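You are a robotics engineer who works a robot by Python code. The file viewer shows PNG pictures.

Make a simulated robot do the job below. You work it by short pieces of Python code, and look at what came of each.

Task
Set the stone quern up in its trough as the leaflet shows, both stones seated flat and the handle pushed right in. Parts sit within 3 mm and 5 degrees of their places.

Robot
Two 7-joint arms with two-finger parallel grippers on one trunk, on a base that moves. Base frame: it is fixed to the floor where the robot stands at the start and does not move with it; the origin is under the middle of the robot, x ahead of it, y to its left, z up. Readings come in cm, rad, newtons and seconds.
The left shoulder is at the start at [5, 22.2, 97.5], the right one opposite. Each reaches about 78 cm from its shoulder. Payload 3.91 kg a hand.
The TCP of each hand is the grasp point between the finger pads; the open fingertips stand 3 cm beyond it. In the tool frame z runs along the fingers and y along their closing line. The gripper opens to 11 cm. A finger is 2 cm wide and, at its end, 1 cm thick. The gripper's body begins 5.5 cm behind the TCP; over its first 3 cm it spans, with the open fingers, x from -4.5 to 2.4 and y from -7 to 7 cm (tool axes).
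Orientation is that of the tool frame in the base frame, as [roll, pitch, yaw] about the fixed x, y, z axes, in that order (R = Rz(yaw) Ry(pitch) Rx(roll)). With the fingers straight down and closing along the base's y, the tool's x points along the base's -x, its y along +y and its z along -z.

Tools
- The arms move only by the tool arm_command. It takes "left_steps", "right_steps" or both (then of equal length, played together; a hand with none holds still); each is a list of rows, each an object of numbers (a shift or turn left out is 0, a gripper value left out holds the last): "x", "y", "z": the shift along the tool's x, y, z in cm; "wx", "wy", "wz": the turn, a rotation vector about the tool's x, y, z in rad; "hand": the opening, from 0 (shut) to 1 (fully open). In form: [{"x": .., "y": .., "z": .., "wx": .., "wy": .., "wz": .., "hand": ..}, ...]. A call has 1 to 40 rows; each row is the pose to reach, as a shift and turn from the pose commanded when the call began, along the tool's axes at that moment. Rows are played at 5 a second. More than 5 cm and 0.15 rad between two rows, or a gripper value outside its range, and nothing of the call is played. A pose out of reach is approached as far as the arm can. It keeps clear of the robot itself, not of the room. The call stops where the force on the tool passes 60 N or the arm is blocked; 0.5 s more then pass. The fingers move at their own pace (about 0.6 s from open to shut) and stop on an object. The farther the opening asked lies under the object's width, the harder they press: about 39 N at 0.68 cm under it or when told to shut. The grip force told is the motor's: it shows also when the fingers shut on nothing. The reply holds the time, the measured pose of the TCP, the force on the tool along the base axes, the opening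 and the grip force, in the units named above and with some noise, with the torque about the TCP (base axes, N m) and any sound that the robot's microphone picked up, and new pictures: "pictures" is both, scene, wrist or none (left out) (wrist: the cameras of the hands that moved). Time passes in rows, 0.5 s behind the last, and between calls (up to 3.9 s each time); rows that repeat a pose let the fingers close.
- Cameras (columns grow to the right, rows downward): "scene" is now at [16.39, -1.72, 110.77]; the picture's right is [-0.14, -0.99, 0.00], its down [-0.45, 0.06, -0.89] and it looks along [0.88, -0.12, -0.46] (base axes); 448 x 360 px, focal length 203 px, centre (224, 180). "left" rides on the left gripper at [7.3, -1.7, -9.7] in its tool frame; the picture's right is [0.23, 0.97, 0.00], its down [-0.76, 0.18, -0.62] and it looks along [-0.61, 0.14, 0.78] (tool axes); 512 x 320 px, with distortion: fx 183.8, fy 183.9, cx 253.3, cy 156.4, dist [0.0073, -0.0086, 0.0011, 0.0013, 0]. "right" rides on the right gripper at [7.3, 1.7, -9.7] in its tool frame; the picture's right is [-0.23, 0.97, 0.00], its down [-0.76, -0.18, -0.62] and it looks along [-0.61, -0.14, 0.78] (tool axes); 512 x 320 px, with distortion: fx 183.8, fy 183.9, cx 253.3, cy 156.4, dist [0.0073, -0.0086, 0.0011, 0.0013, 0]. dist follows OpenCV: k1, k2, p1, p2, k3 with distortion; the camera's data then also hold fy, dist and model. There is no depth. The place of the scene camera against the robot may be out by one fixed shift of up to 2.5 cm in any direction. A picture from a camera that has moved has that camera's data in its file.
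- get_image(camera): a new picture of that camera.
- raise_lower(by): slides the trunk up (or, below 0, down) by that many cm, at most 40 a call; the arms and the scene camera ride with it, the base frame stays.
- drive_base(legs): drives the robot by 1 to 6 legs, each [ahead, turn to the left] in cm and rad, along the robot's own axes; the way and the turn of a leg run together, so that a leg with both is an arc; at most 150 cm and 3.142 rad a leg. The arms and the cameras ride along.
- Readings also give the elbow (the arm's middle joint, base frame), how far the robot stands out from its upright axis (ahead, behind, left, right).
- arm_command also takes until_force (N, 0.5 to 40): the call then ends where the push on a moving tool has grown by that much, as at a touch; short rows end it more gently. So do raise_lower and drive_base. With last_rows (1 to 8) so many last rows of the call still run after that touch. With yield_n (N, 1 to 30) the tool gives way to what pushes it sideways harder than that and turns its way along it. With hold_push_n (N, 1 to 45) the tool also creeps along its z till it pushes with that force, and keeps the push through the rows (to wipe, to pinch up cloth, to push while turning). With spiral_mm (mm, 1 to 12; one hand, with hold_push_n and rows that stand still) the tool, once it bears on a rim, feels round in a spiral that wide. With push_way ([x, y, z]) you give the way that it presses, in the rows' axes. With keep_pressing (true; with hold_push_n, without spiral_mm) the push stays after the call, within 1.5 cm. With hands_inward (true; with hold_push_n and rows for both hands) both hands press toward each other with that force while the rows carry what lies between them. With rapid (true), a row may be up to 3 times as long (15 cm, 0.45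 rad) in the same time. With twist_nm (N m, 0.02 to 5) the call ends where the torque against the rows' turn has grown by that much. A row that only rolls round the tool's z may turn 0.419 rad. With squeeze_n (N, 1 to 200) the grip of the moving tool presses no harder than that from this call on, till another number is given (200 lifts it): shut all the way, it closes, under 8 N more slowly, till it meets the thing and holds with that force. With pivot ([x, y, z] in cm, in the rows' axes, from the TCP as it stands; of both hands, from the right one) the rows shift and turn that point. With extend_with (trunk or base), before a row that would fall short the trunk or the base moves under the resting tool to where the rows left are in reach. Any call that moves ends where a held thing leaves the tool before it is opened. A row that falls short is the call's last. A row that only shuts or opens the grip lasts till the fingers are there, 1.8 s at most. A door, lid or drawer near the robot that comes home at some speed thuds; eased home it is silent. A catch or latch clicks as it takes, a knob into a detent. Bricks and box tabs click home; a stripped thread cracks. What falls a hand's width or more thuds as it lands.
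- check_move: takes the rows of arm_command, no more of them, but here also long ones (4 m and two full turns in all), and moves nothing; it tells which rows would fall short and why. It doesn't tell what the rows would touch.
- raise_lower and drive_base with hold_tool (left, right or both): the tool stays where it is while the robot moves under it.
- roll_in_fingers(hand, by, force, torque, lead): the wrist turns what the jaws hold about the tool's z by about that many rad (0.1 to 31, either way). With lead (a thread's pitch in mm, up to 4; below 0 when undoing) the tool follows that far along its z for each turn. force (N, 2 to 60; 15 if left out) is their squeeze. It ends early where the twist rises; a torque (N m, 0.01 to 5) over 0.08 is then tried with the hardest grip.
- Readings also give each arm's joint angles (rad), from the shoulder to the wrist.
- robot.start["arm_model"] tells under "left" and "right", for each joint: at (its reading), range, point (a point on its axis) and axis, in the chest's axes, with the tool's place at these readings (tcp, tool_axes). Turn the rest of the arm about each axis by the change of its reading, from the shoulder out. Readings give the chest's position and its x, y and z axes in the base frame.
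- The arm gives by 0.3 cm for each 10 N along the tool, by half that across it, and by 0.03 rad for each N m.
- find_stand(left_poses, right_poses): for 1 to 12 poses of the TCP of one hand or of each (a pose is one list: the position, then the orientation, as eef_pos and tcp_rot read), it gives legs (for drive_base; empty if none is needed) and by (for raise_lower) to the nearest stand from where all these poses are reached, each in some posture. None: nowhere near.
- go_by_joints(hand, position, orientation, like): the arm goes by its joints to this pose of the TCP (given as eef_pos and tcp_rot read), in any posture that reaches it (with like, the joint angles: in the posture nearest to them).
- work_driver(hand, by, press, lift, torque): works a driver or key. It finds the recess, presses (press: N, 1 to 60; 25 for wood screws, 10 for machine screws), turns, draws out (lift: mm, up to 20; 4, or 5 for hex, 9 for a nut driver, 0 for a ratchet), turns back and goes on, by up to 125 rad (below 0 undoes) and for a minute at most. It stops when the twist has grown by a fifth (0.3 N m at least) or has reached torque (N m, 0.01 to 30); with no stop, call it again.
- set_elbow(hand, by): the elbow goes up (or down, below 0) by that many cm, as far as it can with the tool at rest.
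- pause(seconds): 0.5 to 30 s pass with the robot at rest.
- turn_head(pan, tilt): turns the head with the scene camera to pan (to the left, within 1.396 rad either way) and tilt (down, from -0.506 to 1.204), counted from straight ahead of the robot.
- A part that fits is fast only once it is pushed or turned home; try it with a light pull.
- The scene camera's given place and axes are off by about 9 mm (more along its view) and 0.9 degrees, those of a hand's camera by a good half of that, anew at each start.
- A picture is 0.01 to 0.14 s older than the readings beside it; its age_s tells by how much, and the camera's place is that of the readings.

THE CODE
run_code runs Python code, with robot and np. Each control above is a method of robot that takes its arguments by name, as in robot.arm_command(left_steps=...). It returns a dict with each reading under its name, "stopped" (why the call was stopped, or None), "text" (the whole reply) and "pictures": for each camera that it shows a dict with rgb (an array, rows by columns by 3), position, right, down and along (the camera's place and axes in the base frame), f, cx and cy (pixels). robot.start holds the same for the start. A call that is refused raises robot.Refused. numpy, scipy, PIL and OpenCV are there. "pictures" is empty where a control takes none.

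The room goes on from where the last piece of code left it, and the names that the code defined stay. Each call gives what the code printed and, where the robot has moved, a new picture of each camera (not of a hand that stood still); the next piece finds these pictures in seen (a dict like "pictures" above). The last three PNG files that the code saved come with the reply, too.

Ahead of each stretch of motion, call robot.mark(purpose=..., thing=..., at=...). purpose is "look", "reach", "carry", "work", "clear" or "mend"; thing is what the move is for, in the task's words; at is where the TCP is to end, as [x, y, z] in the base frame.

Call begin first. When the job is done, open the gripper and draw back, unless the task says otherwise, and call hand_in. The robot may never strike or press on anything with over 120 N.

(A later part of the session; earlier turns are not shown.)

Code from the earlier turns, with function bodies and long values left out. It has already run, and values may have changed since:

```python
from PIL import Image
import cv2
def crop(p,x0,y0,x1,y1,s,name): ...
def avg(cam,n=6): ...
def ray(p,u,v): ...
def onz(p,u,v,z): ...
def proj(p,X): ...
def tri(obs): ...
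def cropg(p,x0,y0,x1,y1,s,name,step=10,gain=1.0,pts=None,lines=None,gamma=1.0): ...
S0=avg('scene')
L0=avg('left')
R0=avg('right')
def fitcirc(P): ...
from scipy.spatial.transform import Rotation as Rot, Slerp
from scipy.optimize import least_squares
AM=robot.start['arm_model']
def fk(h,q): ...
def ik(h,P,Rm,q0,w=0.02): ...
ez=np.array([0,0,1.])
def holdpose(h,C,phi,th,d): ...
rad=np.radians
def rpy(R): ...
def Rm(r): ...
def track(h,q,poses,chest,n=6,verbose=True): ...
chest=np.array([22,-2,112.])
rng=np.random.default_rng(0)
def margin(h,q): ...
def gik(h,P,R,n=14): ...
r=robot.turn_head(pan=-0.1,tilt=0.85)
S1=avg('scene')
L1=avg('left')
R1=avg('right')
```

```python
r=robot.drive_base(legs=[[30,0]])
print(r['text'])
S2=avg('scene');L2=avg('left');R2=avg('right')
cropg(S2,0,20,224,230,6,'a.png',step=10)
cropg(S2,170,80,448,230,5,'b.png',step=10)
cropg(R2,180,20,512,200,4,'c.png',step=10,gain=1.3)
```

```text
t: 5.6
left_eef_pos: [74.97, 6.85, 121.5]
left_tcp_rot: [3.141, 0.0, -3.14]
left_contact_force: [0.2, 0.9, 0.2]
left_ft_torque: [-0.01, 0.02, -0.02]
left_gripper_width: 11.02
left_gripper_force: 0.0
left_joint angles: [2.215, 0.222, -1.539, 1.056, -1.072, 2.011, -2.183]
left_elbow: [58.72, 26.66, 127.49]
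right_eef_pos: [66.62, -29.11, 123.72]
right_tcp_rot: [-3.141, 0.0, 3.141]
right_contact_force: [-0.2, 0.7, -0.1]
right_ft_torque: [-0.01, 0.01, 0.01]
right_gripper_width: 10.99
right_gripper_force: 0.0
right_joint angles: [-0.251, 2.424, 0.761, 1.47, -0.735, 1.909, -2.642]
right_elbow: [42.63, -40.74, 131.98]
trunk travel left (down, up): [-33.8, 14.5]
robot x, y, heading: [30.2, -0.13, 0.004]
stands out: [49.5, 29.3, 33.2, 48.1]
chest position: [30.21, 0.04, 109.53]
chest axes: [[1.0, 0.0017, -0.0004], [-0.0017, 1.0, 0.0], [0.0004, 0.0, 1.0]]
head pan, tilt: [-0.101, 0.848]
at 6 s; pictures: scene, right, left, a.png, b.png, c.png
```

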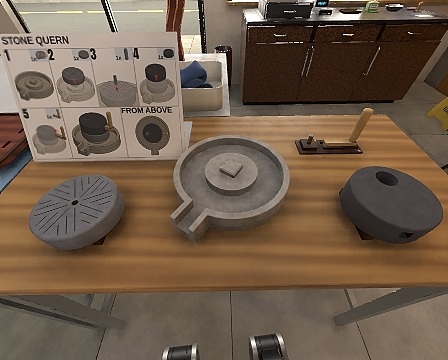

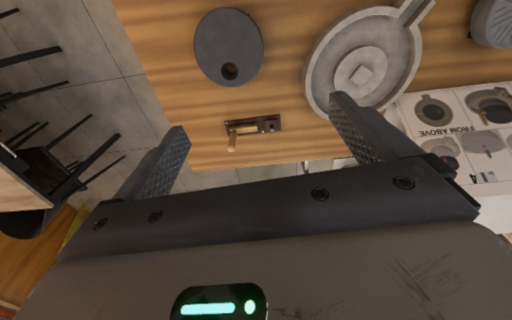

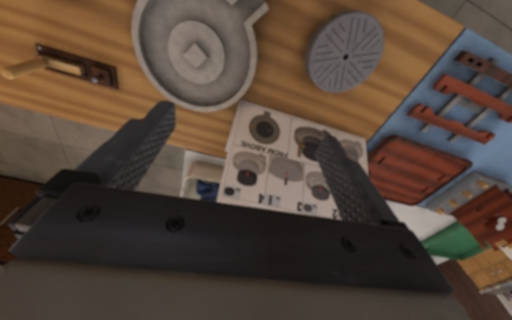

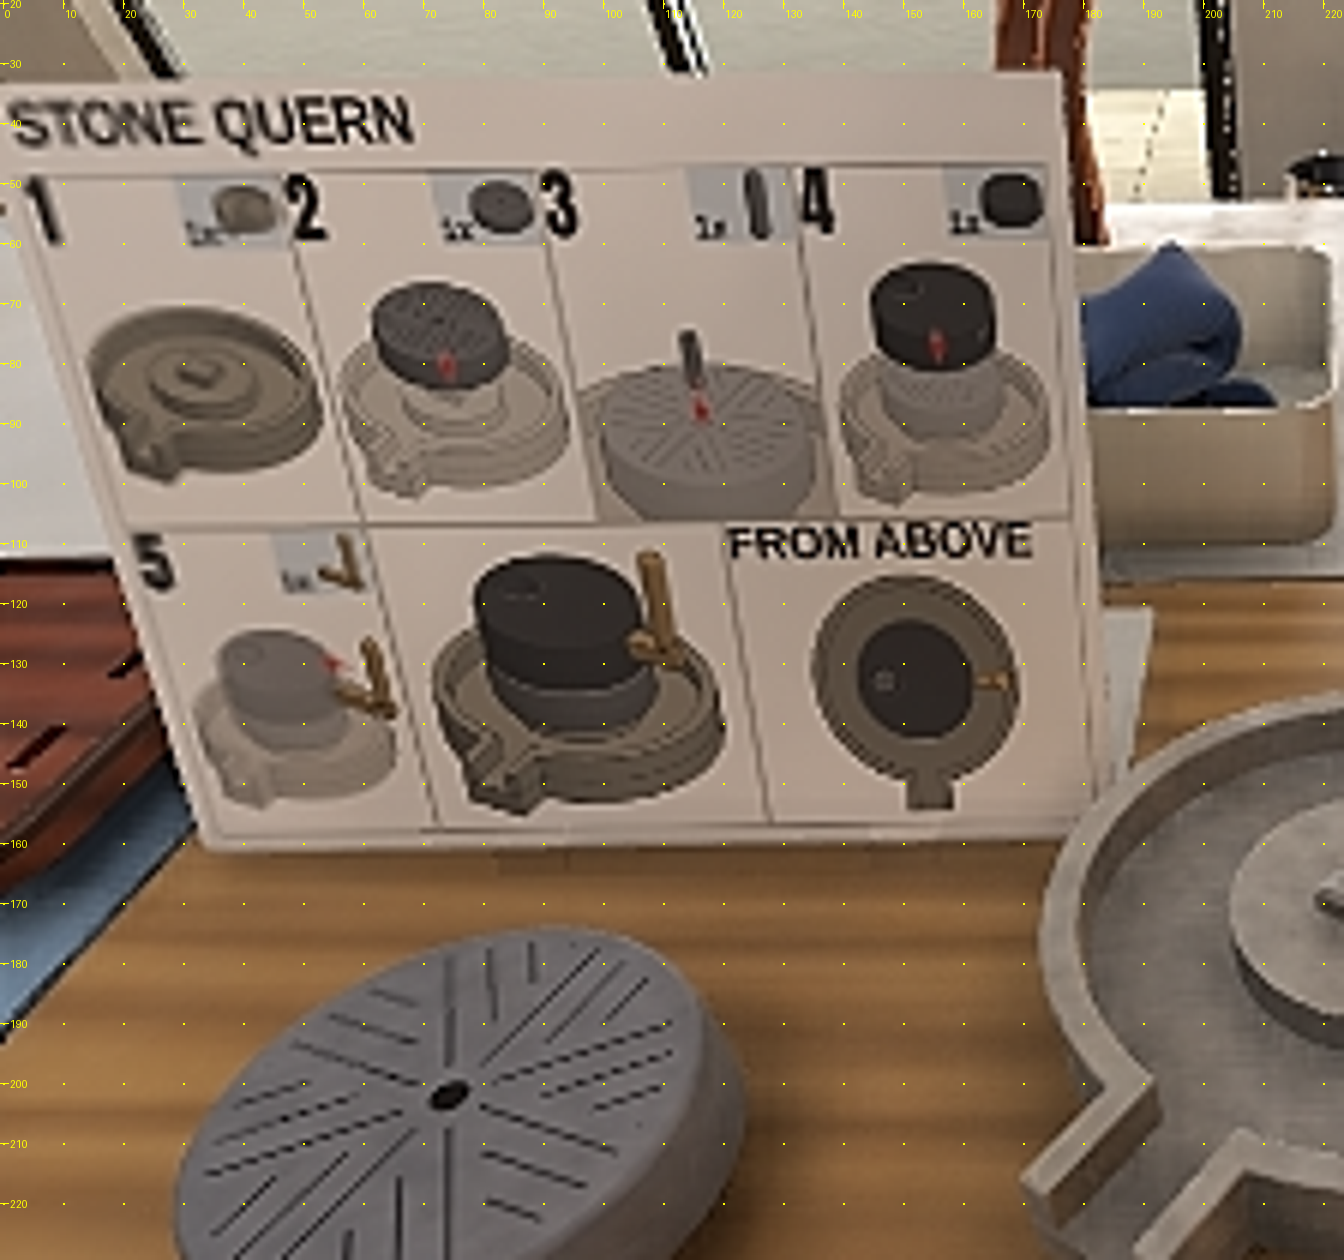

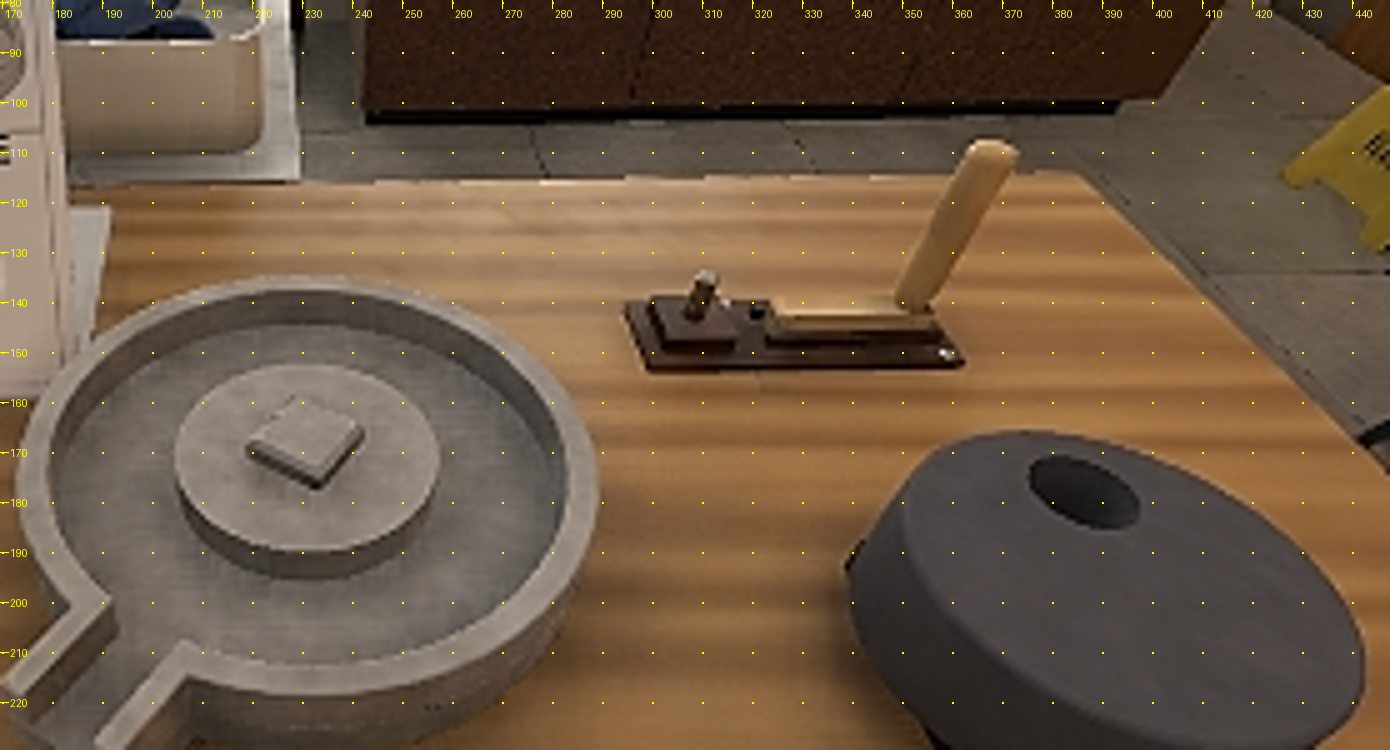

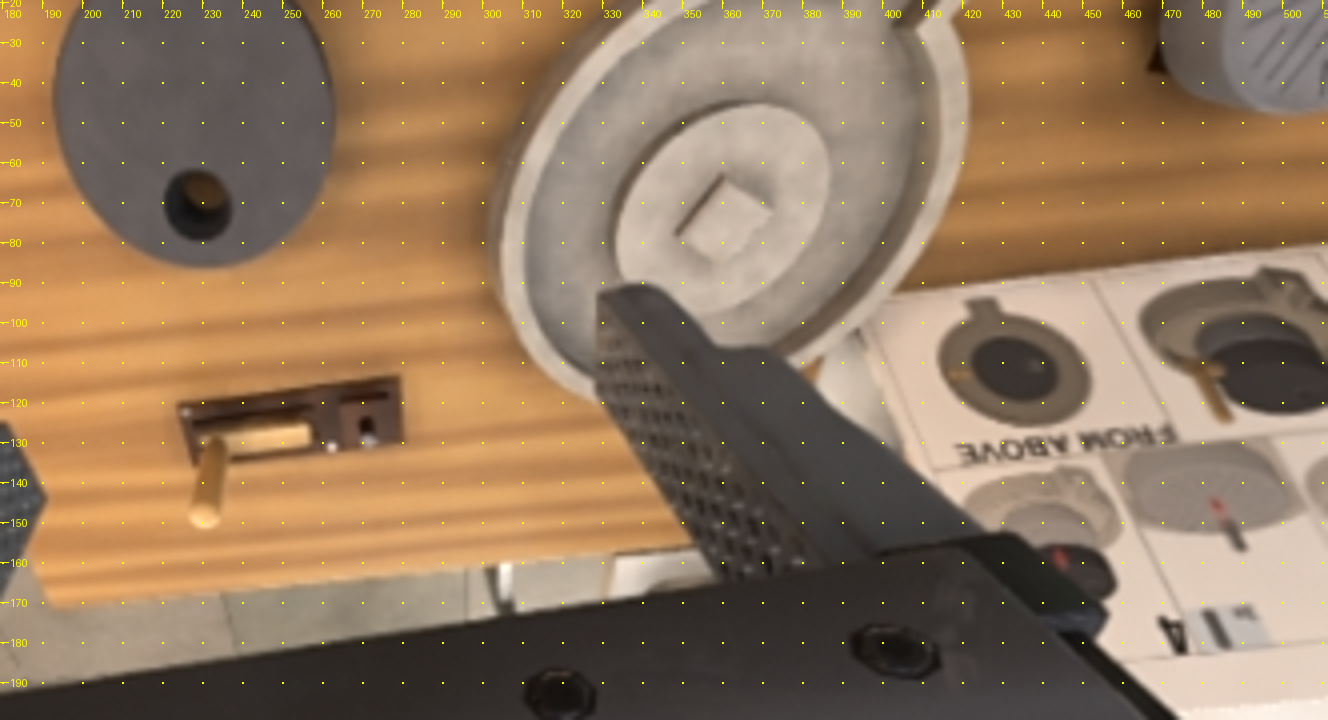

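```python
cropg(S2,15,165,135,260,10,'a.png',gamma=0.7)
cropg(S2,328,155,448,255,10,'b.png',gamma=0.6)
cropg(L2,0,0,400,150,4,'c.png',gain=1.5)
print(S2['position'],L2['position'],R2['position'])
```

```text
[ 44.55  -1.   118.48] [ 67.67   5.24 131.24] [ 59.3  -27.44 133.32]
at 6 s; pictures: a.png, b.png, c.png
```

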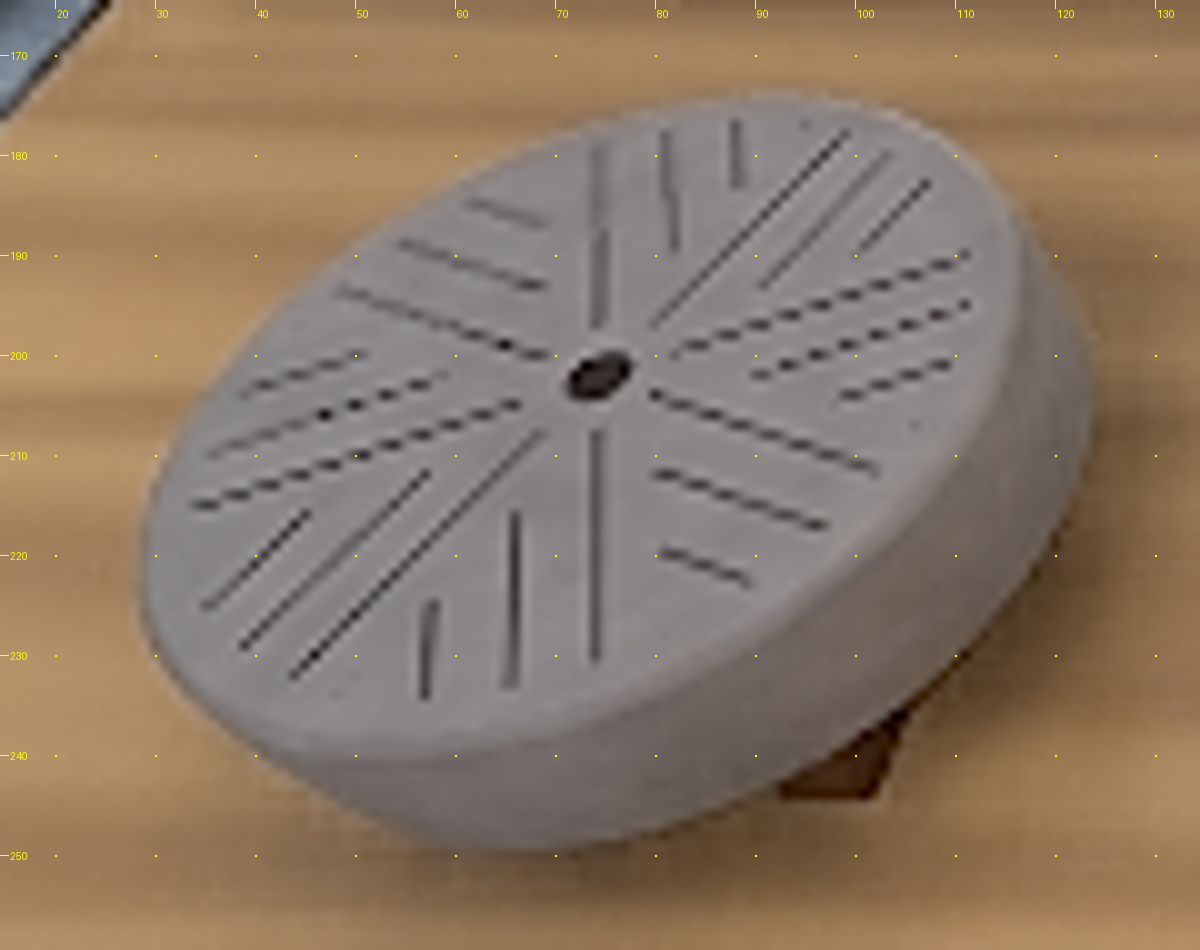

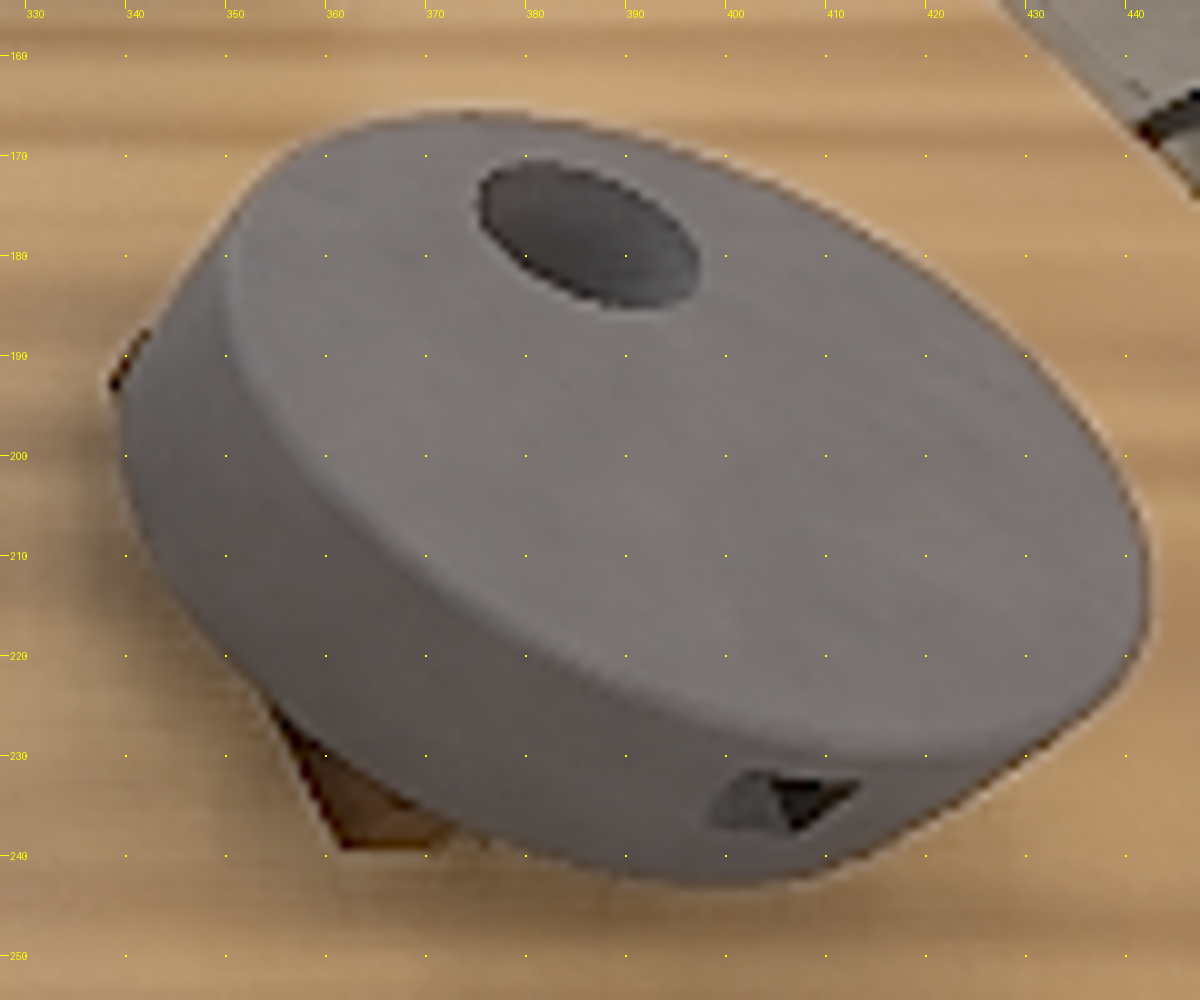

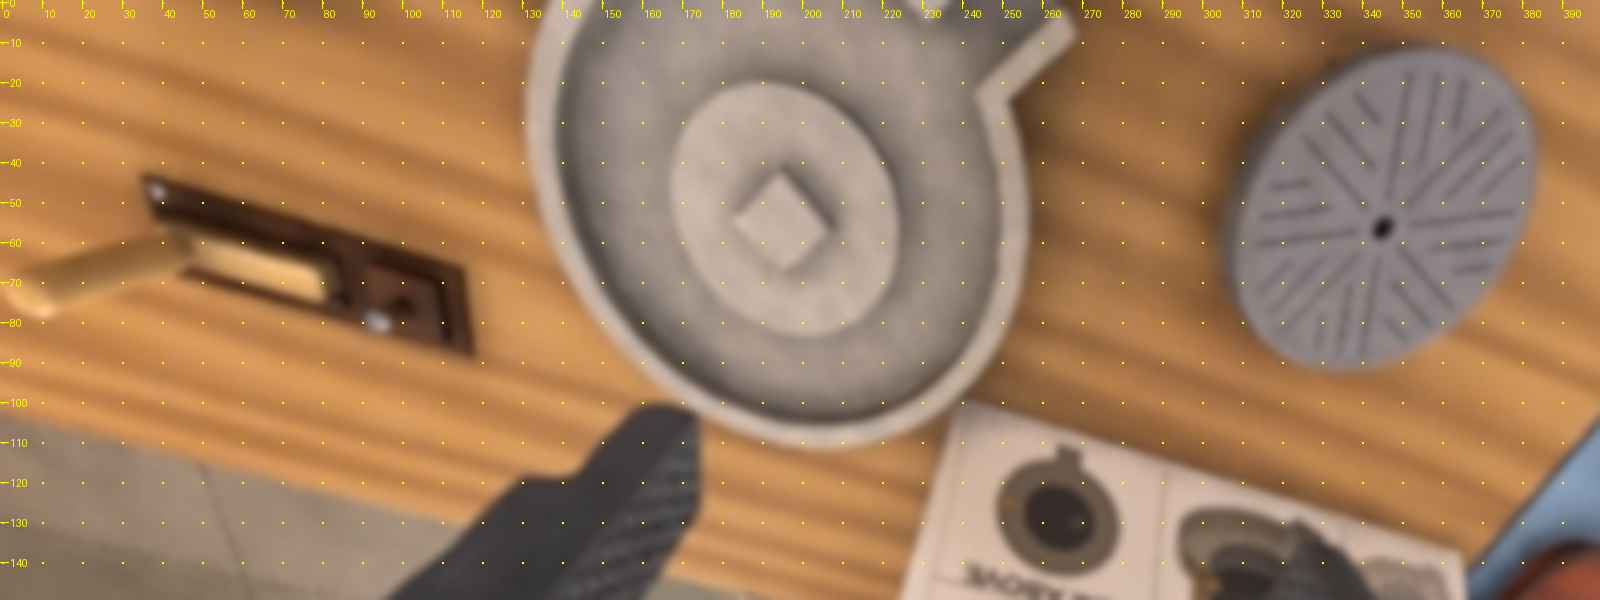

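```python
cropg(L1,20,55,400,225,4,'a.png',gain=1.5)
cropg(R1,170,80,512,200,5,'b.png',gain=1.3)
cropg(S2,160,125,300,250,9,'c.png')
```

```text
at 6 s; pictures: a.png, b.png, c.png
```

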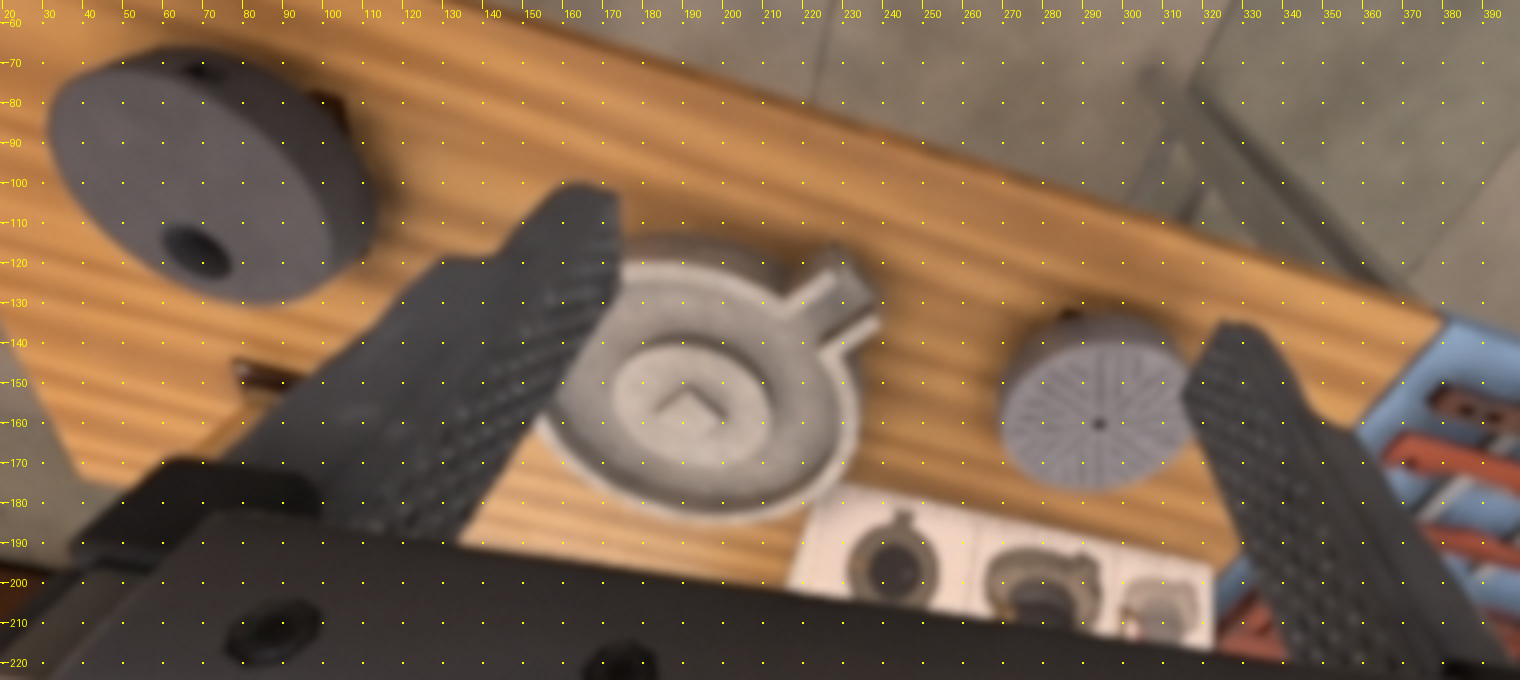

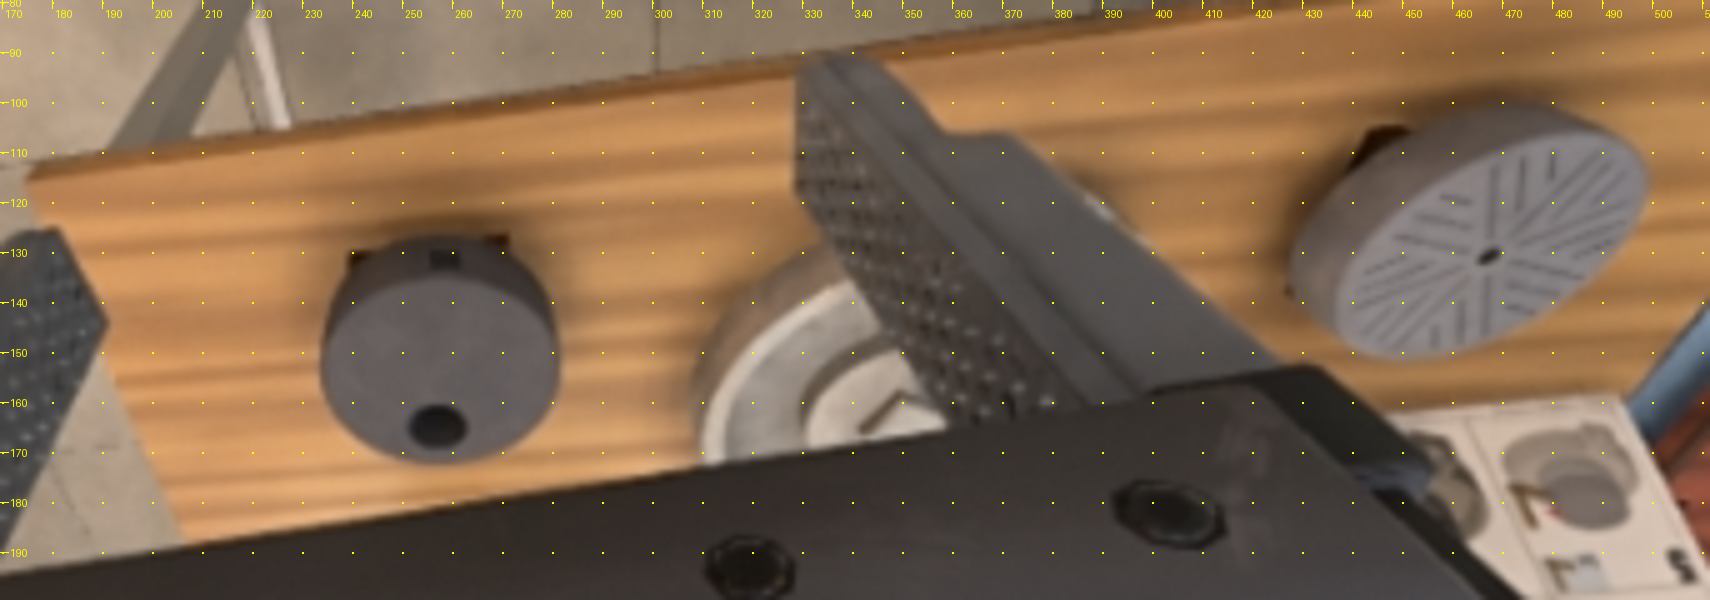

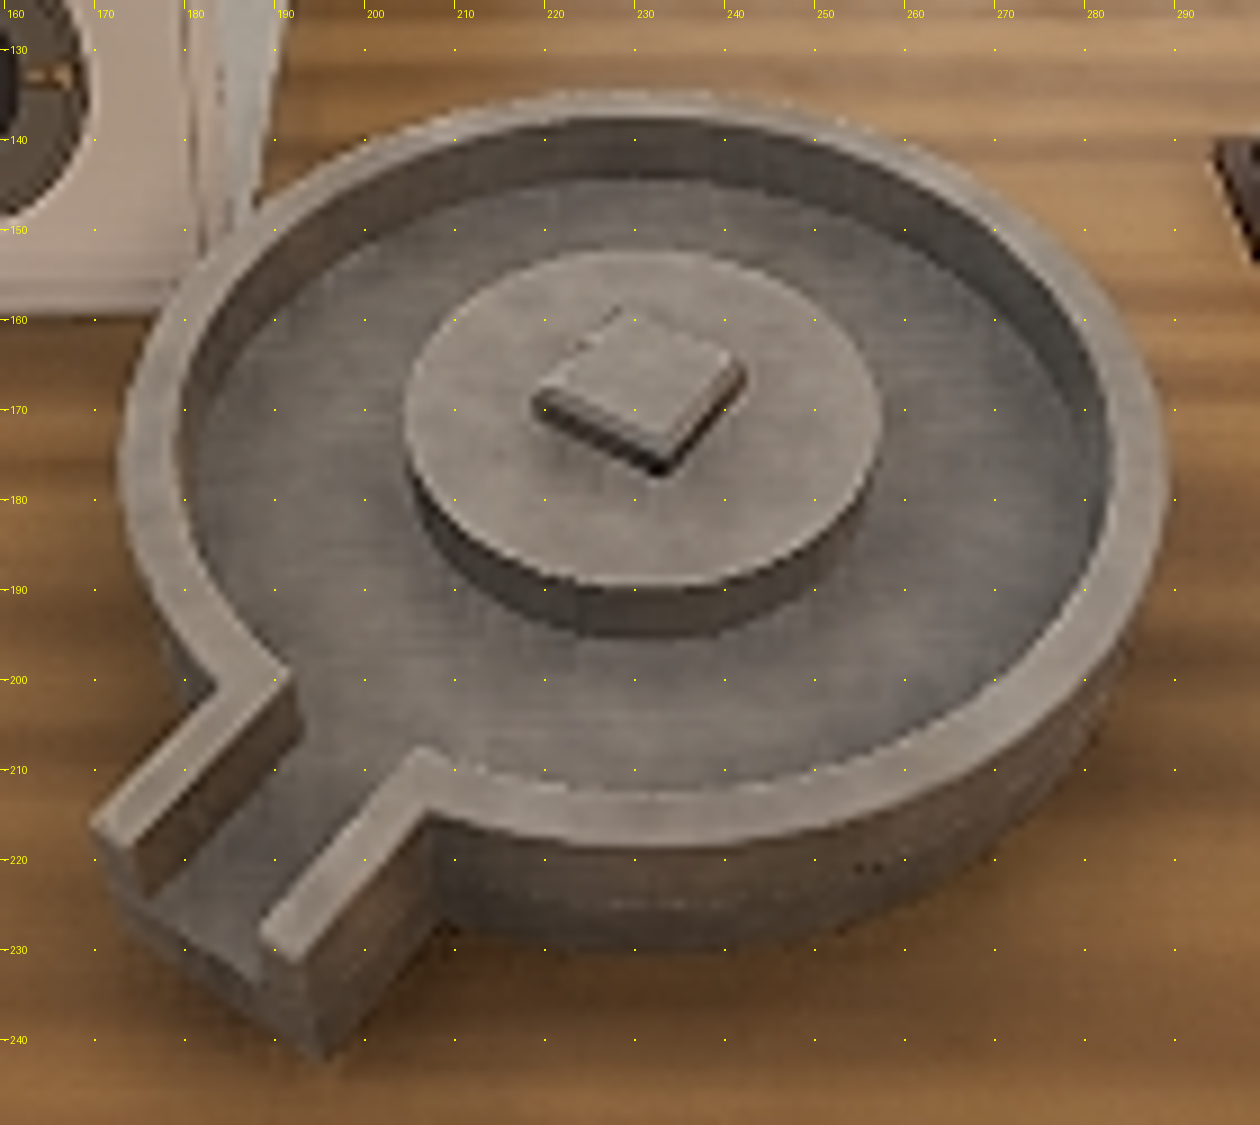

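```python
from scipy.ndimage import map_coordinates, gaussian_filter
V=dict(S0=S0,S1=S1,S2=S2,L0=L0,L1=L1,L2=L2,R0=R0,R1=R1,R2=R2)
for k in V: V[k]['head']=0.0
PTS={
'hole':[('S0',98,179.4),('S1',113.7,118.3),('S2',74.3,202),('L0',302,189.6),('L1',294.3,160.3),('L2',345.3,56.5),('R0',509,156.3),('R1',467.2,130.8)],
'feed':[('S0',314.9,163.9),('S1',322.3,104.7),('S2',386.3,177.9),('L0',25.3,144.2),('L1',68.8,117.4),('R1',257,164.7),('R2',229,70.7)],
'spA':[('S2',169.5,216),('L2',268.5,8),('L1',239.5,135.5),('L0',236.8,162.8),('S0',165.5,186)],
'spB':[('S2',192.3,231.5),('S0',180.5,192)],
'spC':[('S2',192,199),('L2',242.5,22.5),('L1',223.5,142.5),('L0',218,169.5),('R2',407.5,27)],
'tray1':[('S2',362.5,152),('L2',34.5,42.5),('R2',223.5,120),('L1',77,143.5),('L0',46.5,168)],
'tray2':[('S2',298.8,153.5),('L2',115.5,66.5),('R2',279.3,113.3),('S0',262.8,166)],
'pintop':[('S2',310.8,134.5),('L2',93.5,79.7),('R2',271.7,129.7),('S0',269.5,152.7)],
'screw':[('S2',358.5,150),('L2',38.5,47),('R2',225.8,122.2)],
'htop':[('S2',368,109.5),('L2',6.5,74),('R2',230.5,148.3),('S0',303,133)],
'tabFR':[('S2',385,114),('R2',192,171.3),('L1',39.5,173.8),('S0',327,148),('S1',343,78.5)],
'tabNR':[('S0',438,218),('S1',423.5,161),('R1',174.5,115.3)],
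'leafR':[('L2',238.5,99),('R2',394.5,93.3),('L1',223.5,174)],
'leafL':[('S2',33.5,161),('L2',365,137.5),('L1',322.7,196),('R1',493.5,158.3),('S0',62.7,172.7),('S1',75,106)],
}
CAL={c:np.zeros(6) for c in 'SLR'};CAL['shift']=np.zeros(3)
def corr(p,c,cal=None,extra=None):
    cal=CAL if cal is None else cal
    M=np.c_[p['right'],p['down'],p['along']]
    U,_,Vt=np.linalg.svd(M);M=U@Vt
    e=cal[c] if extra is None else cal[c]+extra
    q=dict(p);pos=p['position']+M@e[3:]
    if c=='S': pos=pos+Rot.from_euler('z',p.get('head',0)).apply(cal['shift'])
    M=M@Rot.from_rotvec(e[:3]).as_matrix()
    q.update(position=pos,right=M[:,0],down=M[:,1],along=M[:,2]);return q
def und(p,uv):
    uv=np.array(uv,float).reshape(-1,2)
    if 'dist' in p:
        K=np.array([[p['f'],0,p['cx']],[0,p['fy'],p['cy']],[0,0,1]])
        return cv2.undistortPointsIter(uv[:,None],K,np.array(p['dist'],float),None,None,(3,50,1e-9))[:,0] if hasattr(cv2,'undistortPointsIter') else cv2.undistortPoints(uv[:,None],K,np.array(p['dist'],float))[:,0]
    return (uv-[p['cx'],p['cy']])/p['f']
def circ_res(p,xy,c):
    M=np.c_[p['right'],p['down'],p['along']];o=p['position']
    def g(xy):
        d=np.c_[xy,np.ones(len(xy))]@M.T
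        X=o+d*((c[2]-o[2])/d[:,2])[:,None]
        return np.hypot(X[:,0]-c[0],X[:,1]-c[1])-c[3]
    e=1/p['f'];g0=g(xy);gn=np.hypot(g(xy+[e,0])-g0,g(xy+[0,e])-g0)
    return g0/gn
PAR={};CIRC={};EDG=[]
def bundle(verbose=True,prior={}):
    names=list(PTS);vs=list(V);pk=list(PAR)
    X0=[tri([(corr(V[v],v[0]),a,b) for v,a,b in PTS[n]])[0] for n in names]
    x0=np.r_[CAL['S'],CAL['L'],CAL['R'],CAL['shift'],np.zeros(6*len(vs)),np.ravel(X0),[PAR[k] for k in pk]]
    obs=[(i,v,und(V[v],(a,b))[0]) for i,n in enumerate(names) for v,a,b in PTS[n]]
    ed=[(v,c,und(V[v],uv)) for v,c,uv in EDG if len(uv)]
    def un(x):
        cal=dict(S=x[:6],L=x[6:12],R=x[12:18],shift=x[18:21]);k=21
        ex=x[k:k+6*len(vs)].reshape(-1,6);k+=6*len(vs)
        X=x[k:k+3*len(names)].reshape(-1,3);k+=3*len(names)
        return cal,ex,X,dict(zip(pk,x[k:]))
    def f(x,det=False):
        cal,ex,X,par=un(x)
        C={v:corr(V[v],v[0],cal,ex[i]) for i,v in enumerate(vs)}
        r=[]
        for i,v,xy in obs:
            p=C[v];d=X[i]-p['position'];z=d@p['along']
            r+=[(d@p['right']/z-xy[0])*p['f'],(d@p['down']/z-xy[1])*p['f']]
        r=np.array(r)
        re=[circ_res(C[v],xy,CIRC[c](par)) for v,c,xy in ed]
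        if det: return r,re,C
        rob=lambda e:np.sign(e)*np.sqrt(2*np.log1p(e**2/2))
        Xd=dict(zip(names,X))
        return np.concatenate([rob(r/0.6)]+[rob(e/0.4)*min(1,np.sqrt(10/len(e))) for e in re]+[cal['S']/[.01,.01,.01,.5,.5,.8],cal['L']/[.006,.006,.006,.3,.3,.45],cal['R']/[.006,.006,.006,.3,.3,.45],cal['shift']/1.0,(ex/[.0012,.0012,.0012,.05,.05,.05]).ravel(),np.array(LINK(par,Xd))])
    s=least_squares(f,x0,x_scale='jac',max_nfev=25)
    cal,ex,X,par=un(s.x);CAL.update({k:v.copy() for k,v in cal.items()});PAR.update(par)
    r,re,C=f(s.x,True)
    sd=np.sqrt(np.diag(np.linalg.pinv(s.jac.T@s.jac)));_,_,Xs,ps=un(sd)
    global XP,VC
    XP=dict(zip(names,X));VC=C
    if verbose:
        for c in 'SLR': print(c,np.degrees(CAL[c][:3]),CAL[c][3:])
        print('shift',CAL['shift'],'rms',r.std())
        for i,n in enumerate(names): print(n,X[i],'+-',Xs[i])
        for j,(i,v,xy) in enumerate(obs):
            if np.hypot(*r[2*j:2*j+2])>1.3: print('  out',names[i],v,r[2*j:2*j+2])
        print({k:'%.2f+-%.2f'%(par[k],ps[k]) for k in par})
        print([(v,c,len(e),round(float(np.median(np.abs(e))),2)) for (v,c,_),e in zip(ed,re)])
LINK=lambda par,X:[0]
bundle()
```

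```text
S [ 0.12 -0.38  0.53] [-0.08 -0.44  0.55]
L [-0.12  0.37  0.13] [ 0.08 -0.3   0.16]
R [-0.32 -0.43 -0.28] [-0.02  0.35  0.  ]
shift [-0.62  0.47  0.35] rms 0.2993564225452059
hole [70.58 26.68 86.44] +- [0.32 0.3  0.35]
feed [ 69.22 -36.13  87.34] +- [0.31 0.3  0.36]
spA [66.47  8.27 84.88] +- [0.3  0.28 0.35]
spB [62.58  3.9  84.94] +- [0.37 0.3  0.43]
spC [70.05  3.93 84.67] +- [0.31 0.28 0.35]
tray1 [ 84.61 -43.77  80.23] +- [0.36 0.37 0.43]
tray2 [ 86.3  -25.82  80.13] +- [0.35 0.32 0.4 ]
pintop [ 89.04 -29.03  84.44] +- [0.35 0.32 0.39]
screw [ 85.49 -43.12  80.36] +- [0.37 0.4  0.47]
htop [ 88.17 -41.19  91.69] +- [0.35 0.35 0.38]
tabFR [103.97 -63.8   79.6 ] +- [0.65 0.62 0.57]
tabNR [ 49.27 -58.8   79.7 ] +- [0.4  0.56 0.57]
leafR [86.46  5.98 82.37] +- [0.38 0.32 0.48]
leafL [90.58 48.   80.96] +- [0.44 0.45 0.45]
  out leafR L1 [0.49 1.81]
{}
[]
at 6 s; pictures: none, as the robot has not moved
```

```python
del PTS['leafR']
s2=VC['S2']
print('bed',fitcirc([onz(s2,u,v,86.35) for u,v in [(28.3,222),(35,203),(55,185),(75,176),(93,173.5),(110,178)]]))
print('run',fitcirc([onz(s2,u,v,87.25) for u,v in [(355,170),(375,165.5),(400,169.8),(420,180.5),(435,194.5),(442.7,212)]]))
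print('rimo',fitcirc([onz(s2,u,v,84.8) for u,v in [(172.5,175),(190,146.5),(230,134.3),(270,146),(289.3,176),(280,202),(232,218.7)]]))
print('rimi',fitcirc([onz(s2,u,v,84.8) for u,v in [(179,175),(200,144.5),(230,137.3),(270,150.3),(283,176),(270,202),(232,212.3)]]))
for z in (83.5,84,84.5): print('ped',z,fitcirc([onz(s2,u,v,z) for u,v in [(204.3,171),(230,152.2),(257.5,171),(250,184),(231,189.7),(210,182.5)]]))
PAR.update(bx=70.58,by=26.68,bz=86.44,br=7.9,bzb=82,brb=7.9,rx=65,ry=-35,rz=87.34,rr=7.9,rzb=82,rrb=7.9,tx=79,ty=-5,tz=84.8,tro=14,tri=12.6,pz=84,pr=6.5)
CIRC.update(bed=lambda p:(p['bx'],p['by'],p['bz']-0.15,p['br']),bedb=lambda p:(p['bx'],p['by'],p['bzb'],p['brb']),
 run=lambda p:(p['rx'],p['ry'],p['rz']-0.15,p['rr']),runb=lambda p:(p['rx'],p['ry'],p['rzb'],p['rrb']),
 rimo=lambda p:(p['tx'],p['ty'],p['tz'],p['tro']),rimi=lambda p:(p['tx'],p['ty'],p['tz'],p['tri']),ped=lambda p:(p['tx'],p['ty'],p['pz'],p['pr']))
```

```text
bed (array([70.63, 26.68]), np.float64(7.767892809862919))
run (array([ 65.39, -35.25]), np.float64(7.752786296877151))
rimo (array([77.77, -5.06]), np.float64(13.461878030904012))
rimi (array([77.83, -5.12]), np.float64(12.086044402772803))
ped 83.5 (array([78.91, -5.23]), np.float64(6.386649894861616))
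ped 84 (array([78.42, -5.17]), np.float64(6.295931895200588))
ped 84.5 (array([77.93, -5.1 ]), np.float64(6.2052138955399885))
at 6 s; pictures: none, as the robot has not moved
```

```python
PAR.update(bx=70.6,by=26.68,br=7.77,brb=7.77,rx=65.39,ry=-35.25,rr=7.75,rrb=7.75,tx=77.8,ty=-5.09,tro=13.46,tri=12.09,pz=84.65,pr=6.18)
# bottom heights from near silhouette
for n,(u,v),c in [('bzb',(66,249.5),(70.6,26.68)),('rzb',(400,243.3),(65.39,-35.25))]:
    zs=np.arange(79,85,.02);e=[abs(np.hypot(*(onz(s2,u,v,z)[:2]-c))-7.77) for z in zs];PAR[n]=zs[np.argmin(e)];print(n,PAR[n])
def mkmask(poly):
    m=np.zeros((320,512),np.uint8);cv2.fillPoly(m,[np.array(poly,np.int32)],1);return cv2.dilate(m,np.ones((11,11),np.uint8))>0
MASK={'L':mkmask([(0,262),(8,222),(37,190),(65,169),(75,168),(130,117),(142,117),(160,99),(175,102),(174,130),(134,190),(340,218),(315,152),(325,134),(335,136),(358,162),(395,215),(415,222),(512,320),(0,320)]),
'R':mkmask([(0,320),(55,255),(70,225),(108,198),(150,150),(172,126),(181,125),(191,144),(169,194),(361,165),(328,118),(329,92),(343,90),(358,106),(372,106),(426,153),(435,152),(457,173),(497,215),(512,250),(512,320)])}
def edges(p,c,cam,side=None,w=2.5,n=90,thr=4,skip=None,mask=None):
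    a=np.linspace(0,2*np.pi,n,endpoint=False);N=np.c_[np.cos(a),np.sin(a),0*a]
    X=np.array(c[:3])+c[3]*N
    ok=((X-p['position'])@p['along'])>3
    dd=X-p['position'];ok&=(dd@p['along'])/np.linalg.norm(dd,axis=1)>0.5
    face=-(N*dd).sum(1)/np.linalg.norm(dd,axis=1)
    if side=='far': ok&=face<-0.04
    if side=='near': ok&=face>0.12
    if skip is not None: ok&=~skip(X,a)
    uv=proj(p,X);t=proj(p,X+0.05*np.c_[-N[:,1],N[:,0],0*a])-uv;t/=np.linalg.norm(t,axis=1)[:,None];nn=np.c_[t[:,1],-t[:,0]]
    im=np.asarray(p['rgb'],float);H,W=im.shape[:2];im=gaussian_filter(im,(0.6,0.6,0));out=[]
    s=np.arange(-w,w+.01,.1)
    mask=MASK.get(cam) if mask is None else mask
    for i in np.where(ok)[0]:
        u,v=uv[i]
        if not(4<u<W-5 and 4<v<H-5): continue
        if mask is not None and mask[int(v),int(u)]: continue
        g=lambda ss:np.stack([map_coordinates(im[...,k],[v+ss*nn[i,1],u+ss*nn[i,0]],order=1) for k in range(3)],1)
        G=np.linalg.norm(g(s+.7)-g(s-.7),axis=1);j=G.argmax()
        if G[j]>thr and 1<j<len(s)-2:
            m=(G>0.75*G[j])&(abs(s-s[j])<1.5);ww=G[m]-0.75*G[j]
            out.append(uv[i]+nn[i]*(s[m]*ww).sum()/ww.sum())
    return np.array(out).reshape(-1,2)
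spout=lambda X,a:np.abs((a-rad(138)+np.pi)%(2*np.pi)-np.pi)<rad(17)
def addview(v,which,**kw):
    p=corr(V[v],v[0])
    for c in which:
        side={'bed':'far','run':'far','bedb':'near','runb':'near'}.get(c)
        k=dict(kw)
        if c.startswith('rim'):
            sk=kw.get('skip');k['skip']=(lambda X,a:spout(X,a)|sk(X,a)) if sk else spout
        e=edges(p,CIRC[c](PAR),v[0],side,**k)
        EDG[:]=[t for t in EDG if (t[0],t[1])!=(v,c)]
        if len(e)>=8: EDG.append((v,c,e))
allc=['bed','run','rimo','rimi','ped']
for v in ['S0','S1','S2']: addview(v,allc+['bedb','runb'])
for v in ['L0','L1','L2','R1','R2']: addview(v,allc)
LINK=lambda p,X:[(p['bx']-X['hole'][0])/.02,(p['by']-X['hole'][1])/.02,(p['bz']-X['hole'][2])/.03,(p['rz']-X['feed'][2])/.03,(p['br']-p['brb'])/.03,(p['rr']-p['rrb'])/.03,(p['br']-p['rr'])/.02]+[(p['tz']-X[k][2])/.05 for k in('spA','spB','spC')]
bundle()
s2=VC['S2']
ang=lambda d:np.degrees(np.arctan2(d[1],d[0]))
for a,b in [((74.3,179),(74,230.5)),((99.3,177.5),(43.5,232.3)),((111.3,190),(33.7,215.3)),((102.3,211.5),(48,193.3))]:
    print('groove',ang(onz(s2,*a,PAR['bz'])-onz(s2,*b,PAR['bz'])))
print('spout',ang((XP['spA']+XP['spB'])/2-[PAR['tx'],PAR['ty'],0]))
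B=[onz(s2,u,v,PAR['pz']) for u,v in[(218.5,170.3),(233,177.7),(242.5,167)]];print(B,ang(B[0]-B[1]),ang(B[2]-B[1]),np.linalg.norm(B[0]-B[1]))
print('feed',ang(XP['feed']-[PAR['rx'],PAR['ry'],0]))
print('sock',tri([(VC['S0'],326,188.3),(VC['S1'],327.5,132.7),(s2,405.3,234.8),(VC['R0'],258.7,156),(VC['R1'],258.5,131.3)]))
# rectify leaflet panel 3
Hh=cv2.getPerspectiveTransform(np.float32([(-3,34),(175.7,31.3),(184,159),(33.5,161)]),np.float32([(0,0),(1400,0),(1400,990),(0,990)]))
Image.fromarray(cv2.warpPerspective(S2['rgb'].astype(np.uint8),Hh,(1400,990),flags=cv2.INTER_CUBIC)).save('a.png')
```

```text
bzb 82.15999999999937
rzb 81.75999999999945
S [ 0.25 -0.26  0.46] [-0.07 -0.72  0.47]
L [-0.18  0.22  0.01] [ 0.08 -0.35  0.19]
R [-0.39 -0.56 -0.38] [-0.01  0.41 -0.07]
shift [-0.64  0.54  0.03] rms 0.26826912654102114
hole [70.75 26.6  86.35] +- [0.28 0.25 0.3 ]
feed [ 69.3  -36.26  87.44] +- [0.28 0.25 0.3 ]
spA [66.6   8.18 84.79] +- [0.28 0.24 0.29]
spB [62.86  3.84 84.78] +- [0.29 0.25 0.29]
spC [70.04  3.79 84.78] +- [0.28 0.24 0.29]
tray1 [ 84.73 -43.94  80.33] +- [0.33 0.33 0.37]
tray2 [ 86.37 -25.92  80.27] +- [0.32 0.28 0.36]
pintop [ 89.11 -29.12  84.58] +- [0.33 0.28 0.35]
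screw [ 85.59 -43.23  80.51] +- [0.34 0.38 0.42]
htop [ 88.26 -41.29  91.82] +- [0.32 0.31 0.33]
tabFR [103.93 -63.83  79.95] +- [0.58 0.52 0.45]
tabNR [ 49.4  -59.03  79.73] +- [0.34 0.45 0.44]
leafL [90.63 47.77 80.98] +- [0.4  0.38 0.38]
{'bx': '70.75+-0.28', 'by': '26.60+-0.25', 'bz': '86.35+-0.30', 'br': '7.75+-0.03', 'bzb': '82.26+-0.30', 'brb': '7.75+-0.04', 'rx': '65.44+-0.27', 'ry': '-35.22+-0.24', 'rz': '87.43+-0.29', 'rr': '7.75+-0.03', 'rzb': '82.12+-0.30', 'rrb': '7.75+-0.04', 'tx': '78.09+-0.27', 'ty': '-5.16+-0.23', 'tz': '84.78+-0.29', 'tro': '13.44+-0.03', 'tri': '12.03+-0.03', 'pz': '84.56+-0.29', 'pr': '6.21+-0.02'}
[('S0', 'bed', 43, 0.35), ('S0', 'run', 46, 0.15), ('S0', 'rimo', 67, 0.38), ('S0', 'rimi', 68, 0.15), ('S0', 'ped', 86, 0.24), ('S0', 'bedb', 36, 0.13), ('S0', 'runb', 34, 0.27), ('S1', 'bed', 44, 0.21), ('S1', 'run', 42, 0.1), ('S1', 'rimo', 63, 0.21), ('S1', 'rimi', 66, 0.1), ('S1', 'ped', 90, 0.11), ('S1', 'bedb', 35, 0.15), ('S1', 'runb', 32, 0.26), ('S2', 'bed', 48, 0.14), ('S2', 'run', 49, 0.1), ('S2', 'rimo', 65, 0.12), ('S2', 'rimi', 82, 0.1), ('S2', 'ped', 90, 0.1), ('S2', 'bedb', 34, 0.1), ('S2', 'runb', 32, 0.13), ('L0', 'bed', 25, 0.13), ('L0', 'run', 23, 0.16), ('L0', 'rimo', 18, 0.06), ('L0', 'rimi', 10, 0.09), ('L0', 'ped', 57, 0.1), ('L1', 'bed', 36, 0.08), ('L1', 'run', 48, 0.16), ('L1', 'rimo', 24, 0.07), ('L1', 'rimi', 44, 0.14), ('L1', 'ped', 90, 0.14), ('L2', 'bed', 52, 0.13), ('L2', 'rimo', 55, 0.13), ('L2', 'rimi', 58, 0.1), ('L2', 'ped', 90, 0.12), ('R1', 'bed', 44, 0.14), ('R1', 'run', 49, 0.09), ('R1', 'rimo', 15, 0.03), ('R1', 'ped', 15, 0.07), ('R2', 'run', 64, 0.08), ('R2', 'rimo', 55, 0.08), ('R2', 'rimi', 59, 0.12), ('R2', 'ped', 70, 0.06)]
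groove 20.228918470870525
groove -24.988091148027387
groove -70.00805349586751
groove -114.81133585860823
spout 140.1054068942607
[array([78.09, -2.27, 84.56]), array([75.39, -5.35, 84.56]), array([78.56, -8.05, 84.56])] 48.70447053447146 -40.43093541505914 4.095961619845835
feed -15.066318440595103
sock (array([ 57.86, -33.25,  85.55]), [0.09, 0.04, 0.06, 0.05, 0.05])
at 6 s; pictures: a.png
```

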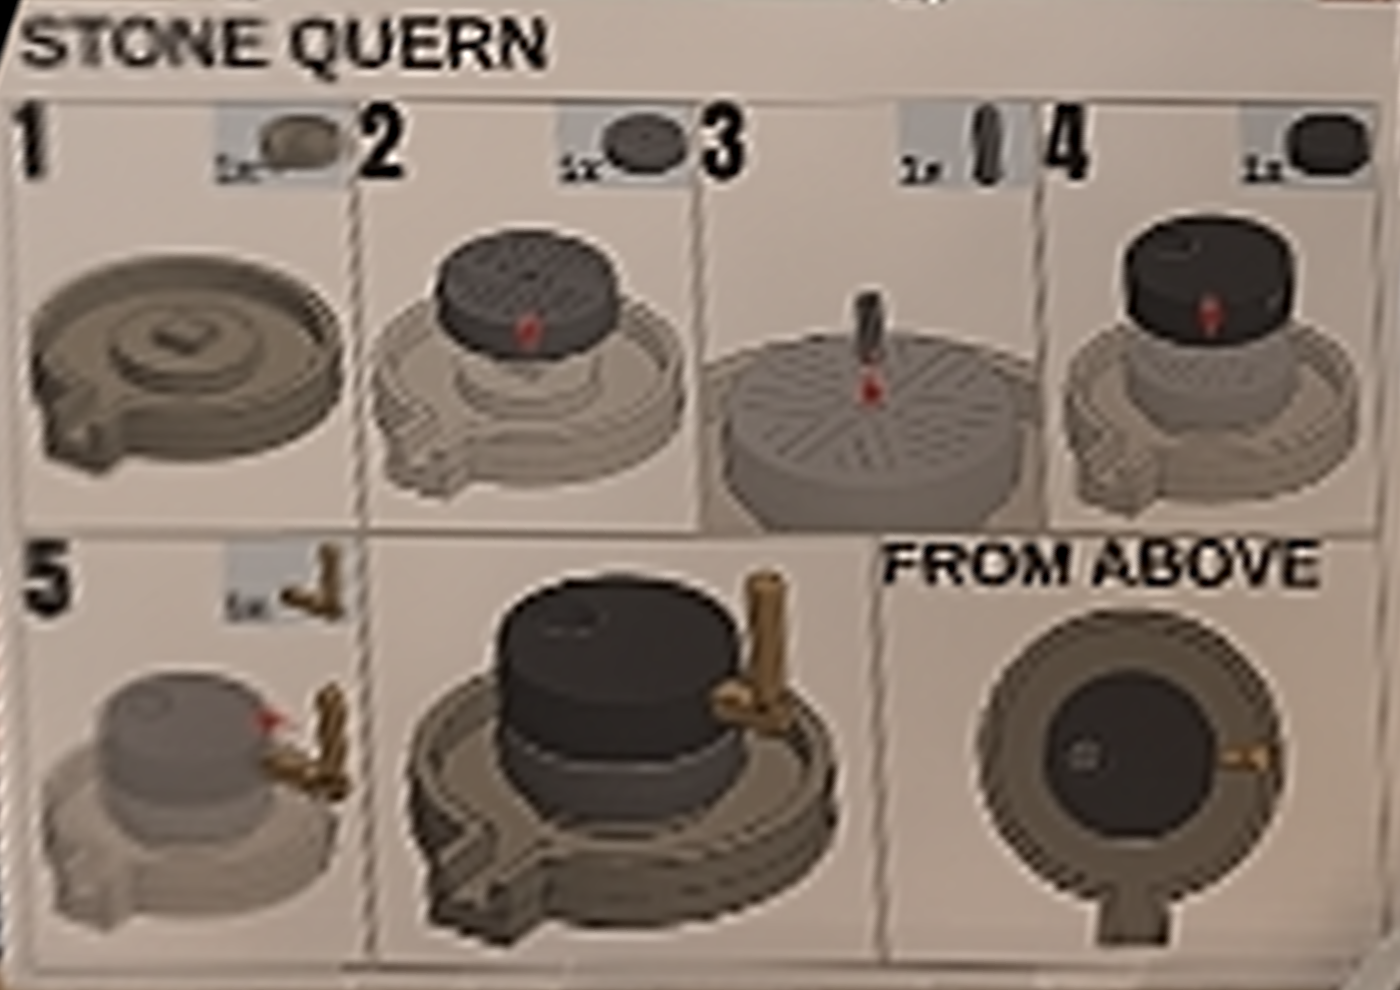

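```python
robot.mark(purpose='reach',thing='bed stone',at=[66.4,33.8,85.4])
r=robot.drive_base(legs=[[0,0.55]])
print(r['text'])
def snap(tag,r,cams=('scene','left','right'),n=5):
    for c in cams:
        p=avg(c,n);p['head']=r['robot x, y, heading'][2];p['r']={k:v for k,v in r.items() if k not in('pictures',)};ALL[c[0].upper()+str(tag)]=p
ALL={};snap(3,r)
def cur(r,h): return np.array(r[h+'_eef_pos'],float),Rm(r[h+'_tcp_rot'])
CMD={h:cur(r,h) for h in('left','right')}
def torow(P0,R0_,P,R,hand=None):
    d=R0_.T@(P-P0);w=Rot.from_matrix(R0_.T@R).as_rotvec()
    row=dict(x=float(d[0]),y=float(d[1]),z=float(d[2]),wx=float(w[0]),wy=float(w[1]),wz=float(w[2]))
    if hand is not None: row['hand']=float(hand)
    return row
TH=rad(38)
Cb=np.array([PAR['bx'],PAR['by'],0])
pre={h:holdpose(h,Cb+[0,0,94],rad(32),TH,14) for h in CMD}
for h in CMD:
    print(robot.check_move(**{h+'_steps':[torow(*CMD[h],*pre[h])]})['text'])
```

```text
t: 7.6
left_eef_pos: [64.96, 29.08, 121.51]
left_tcp_rot: [-3.14, -0.002, -2.596]
left_contact_force: [0.2, -0.3, -0.3]
left_ft_torque: [0.0, 0.02, -0.01]
left_gripper_width: 11.02
left_gripper_force: 0.2
left_joint angles: [2.215, 0.22, -1.538, 1.056, -1.073, 2.011, -2.183]
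left_elbow: [40.5, 37.63, 127.24]
right_eef_pos: [76.37, -6.07, 123.74]
right_tcp_rot: [3.141, 0.0, -2.594]
right_contact_force: [0.1, 0.2, -0.6]
right_ft_torque: [0.03, -0.01, -0.02]
right_gripper_width: 10.99
right_gripper_force: 0.1
right_joint angles: [-0.251, 2.424, 0.761, 1.47, -0.735, 1.909, -2.642]
right_elbow: [61.95, -28.56, 131.71]
trunk travel left (down, up): [-33.8, 14.5]
robot x, y, heading: [30.4, 0.07, 0.553]
stands out: [49.4, 29.3, 33.1, 48.1]
chest position: [30.2, 0.01, 109.54]
chest axes: [[0.8542, 0.52, 0.0001], [-0.52, 0.8542, 0.0003], [0.0001, -0.0003, 1.0]]
head pan, tilt: [-0.101, 0.848]
every row is in reach
every row is in reach
at 8 s; pictures: scene, right, left
```

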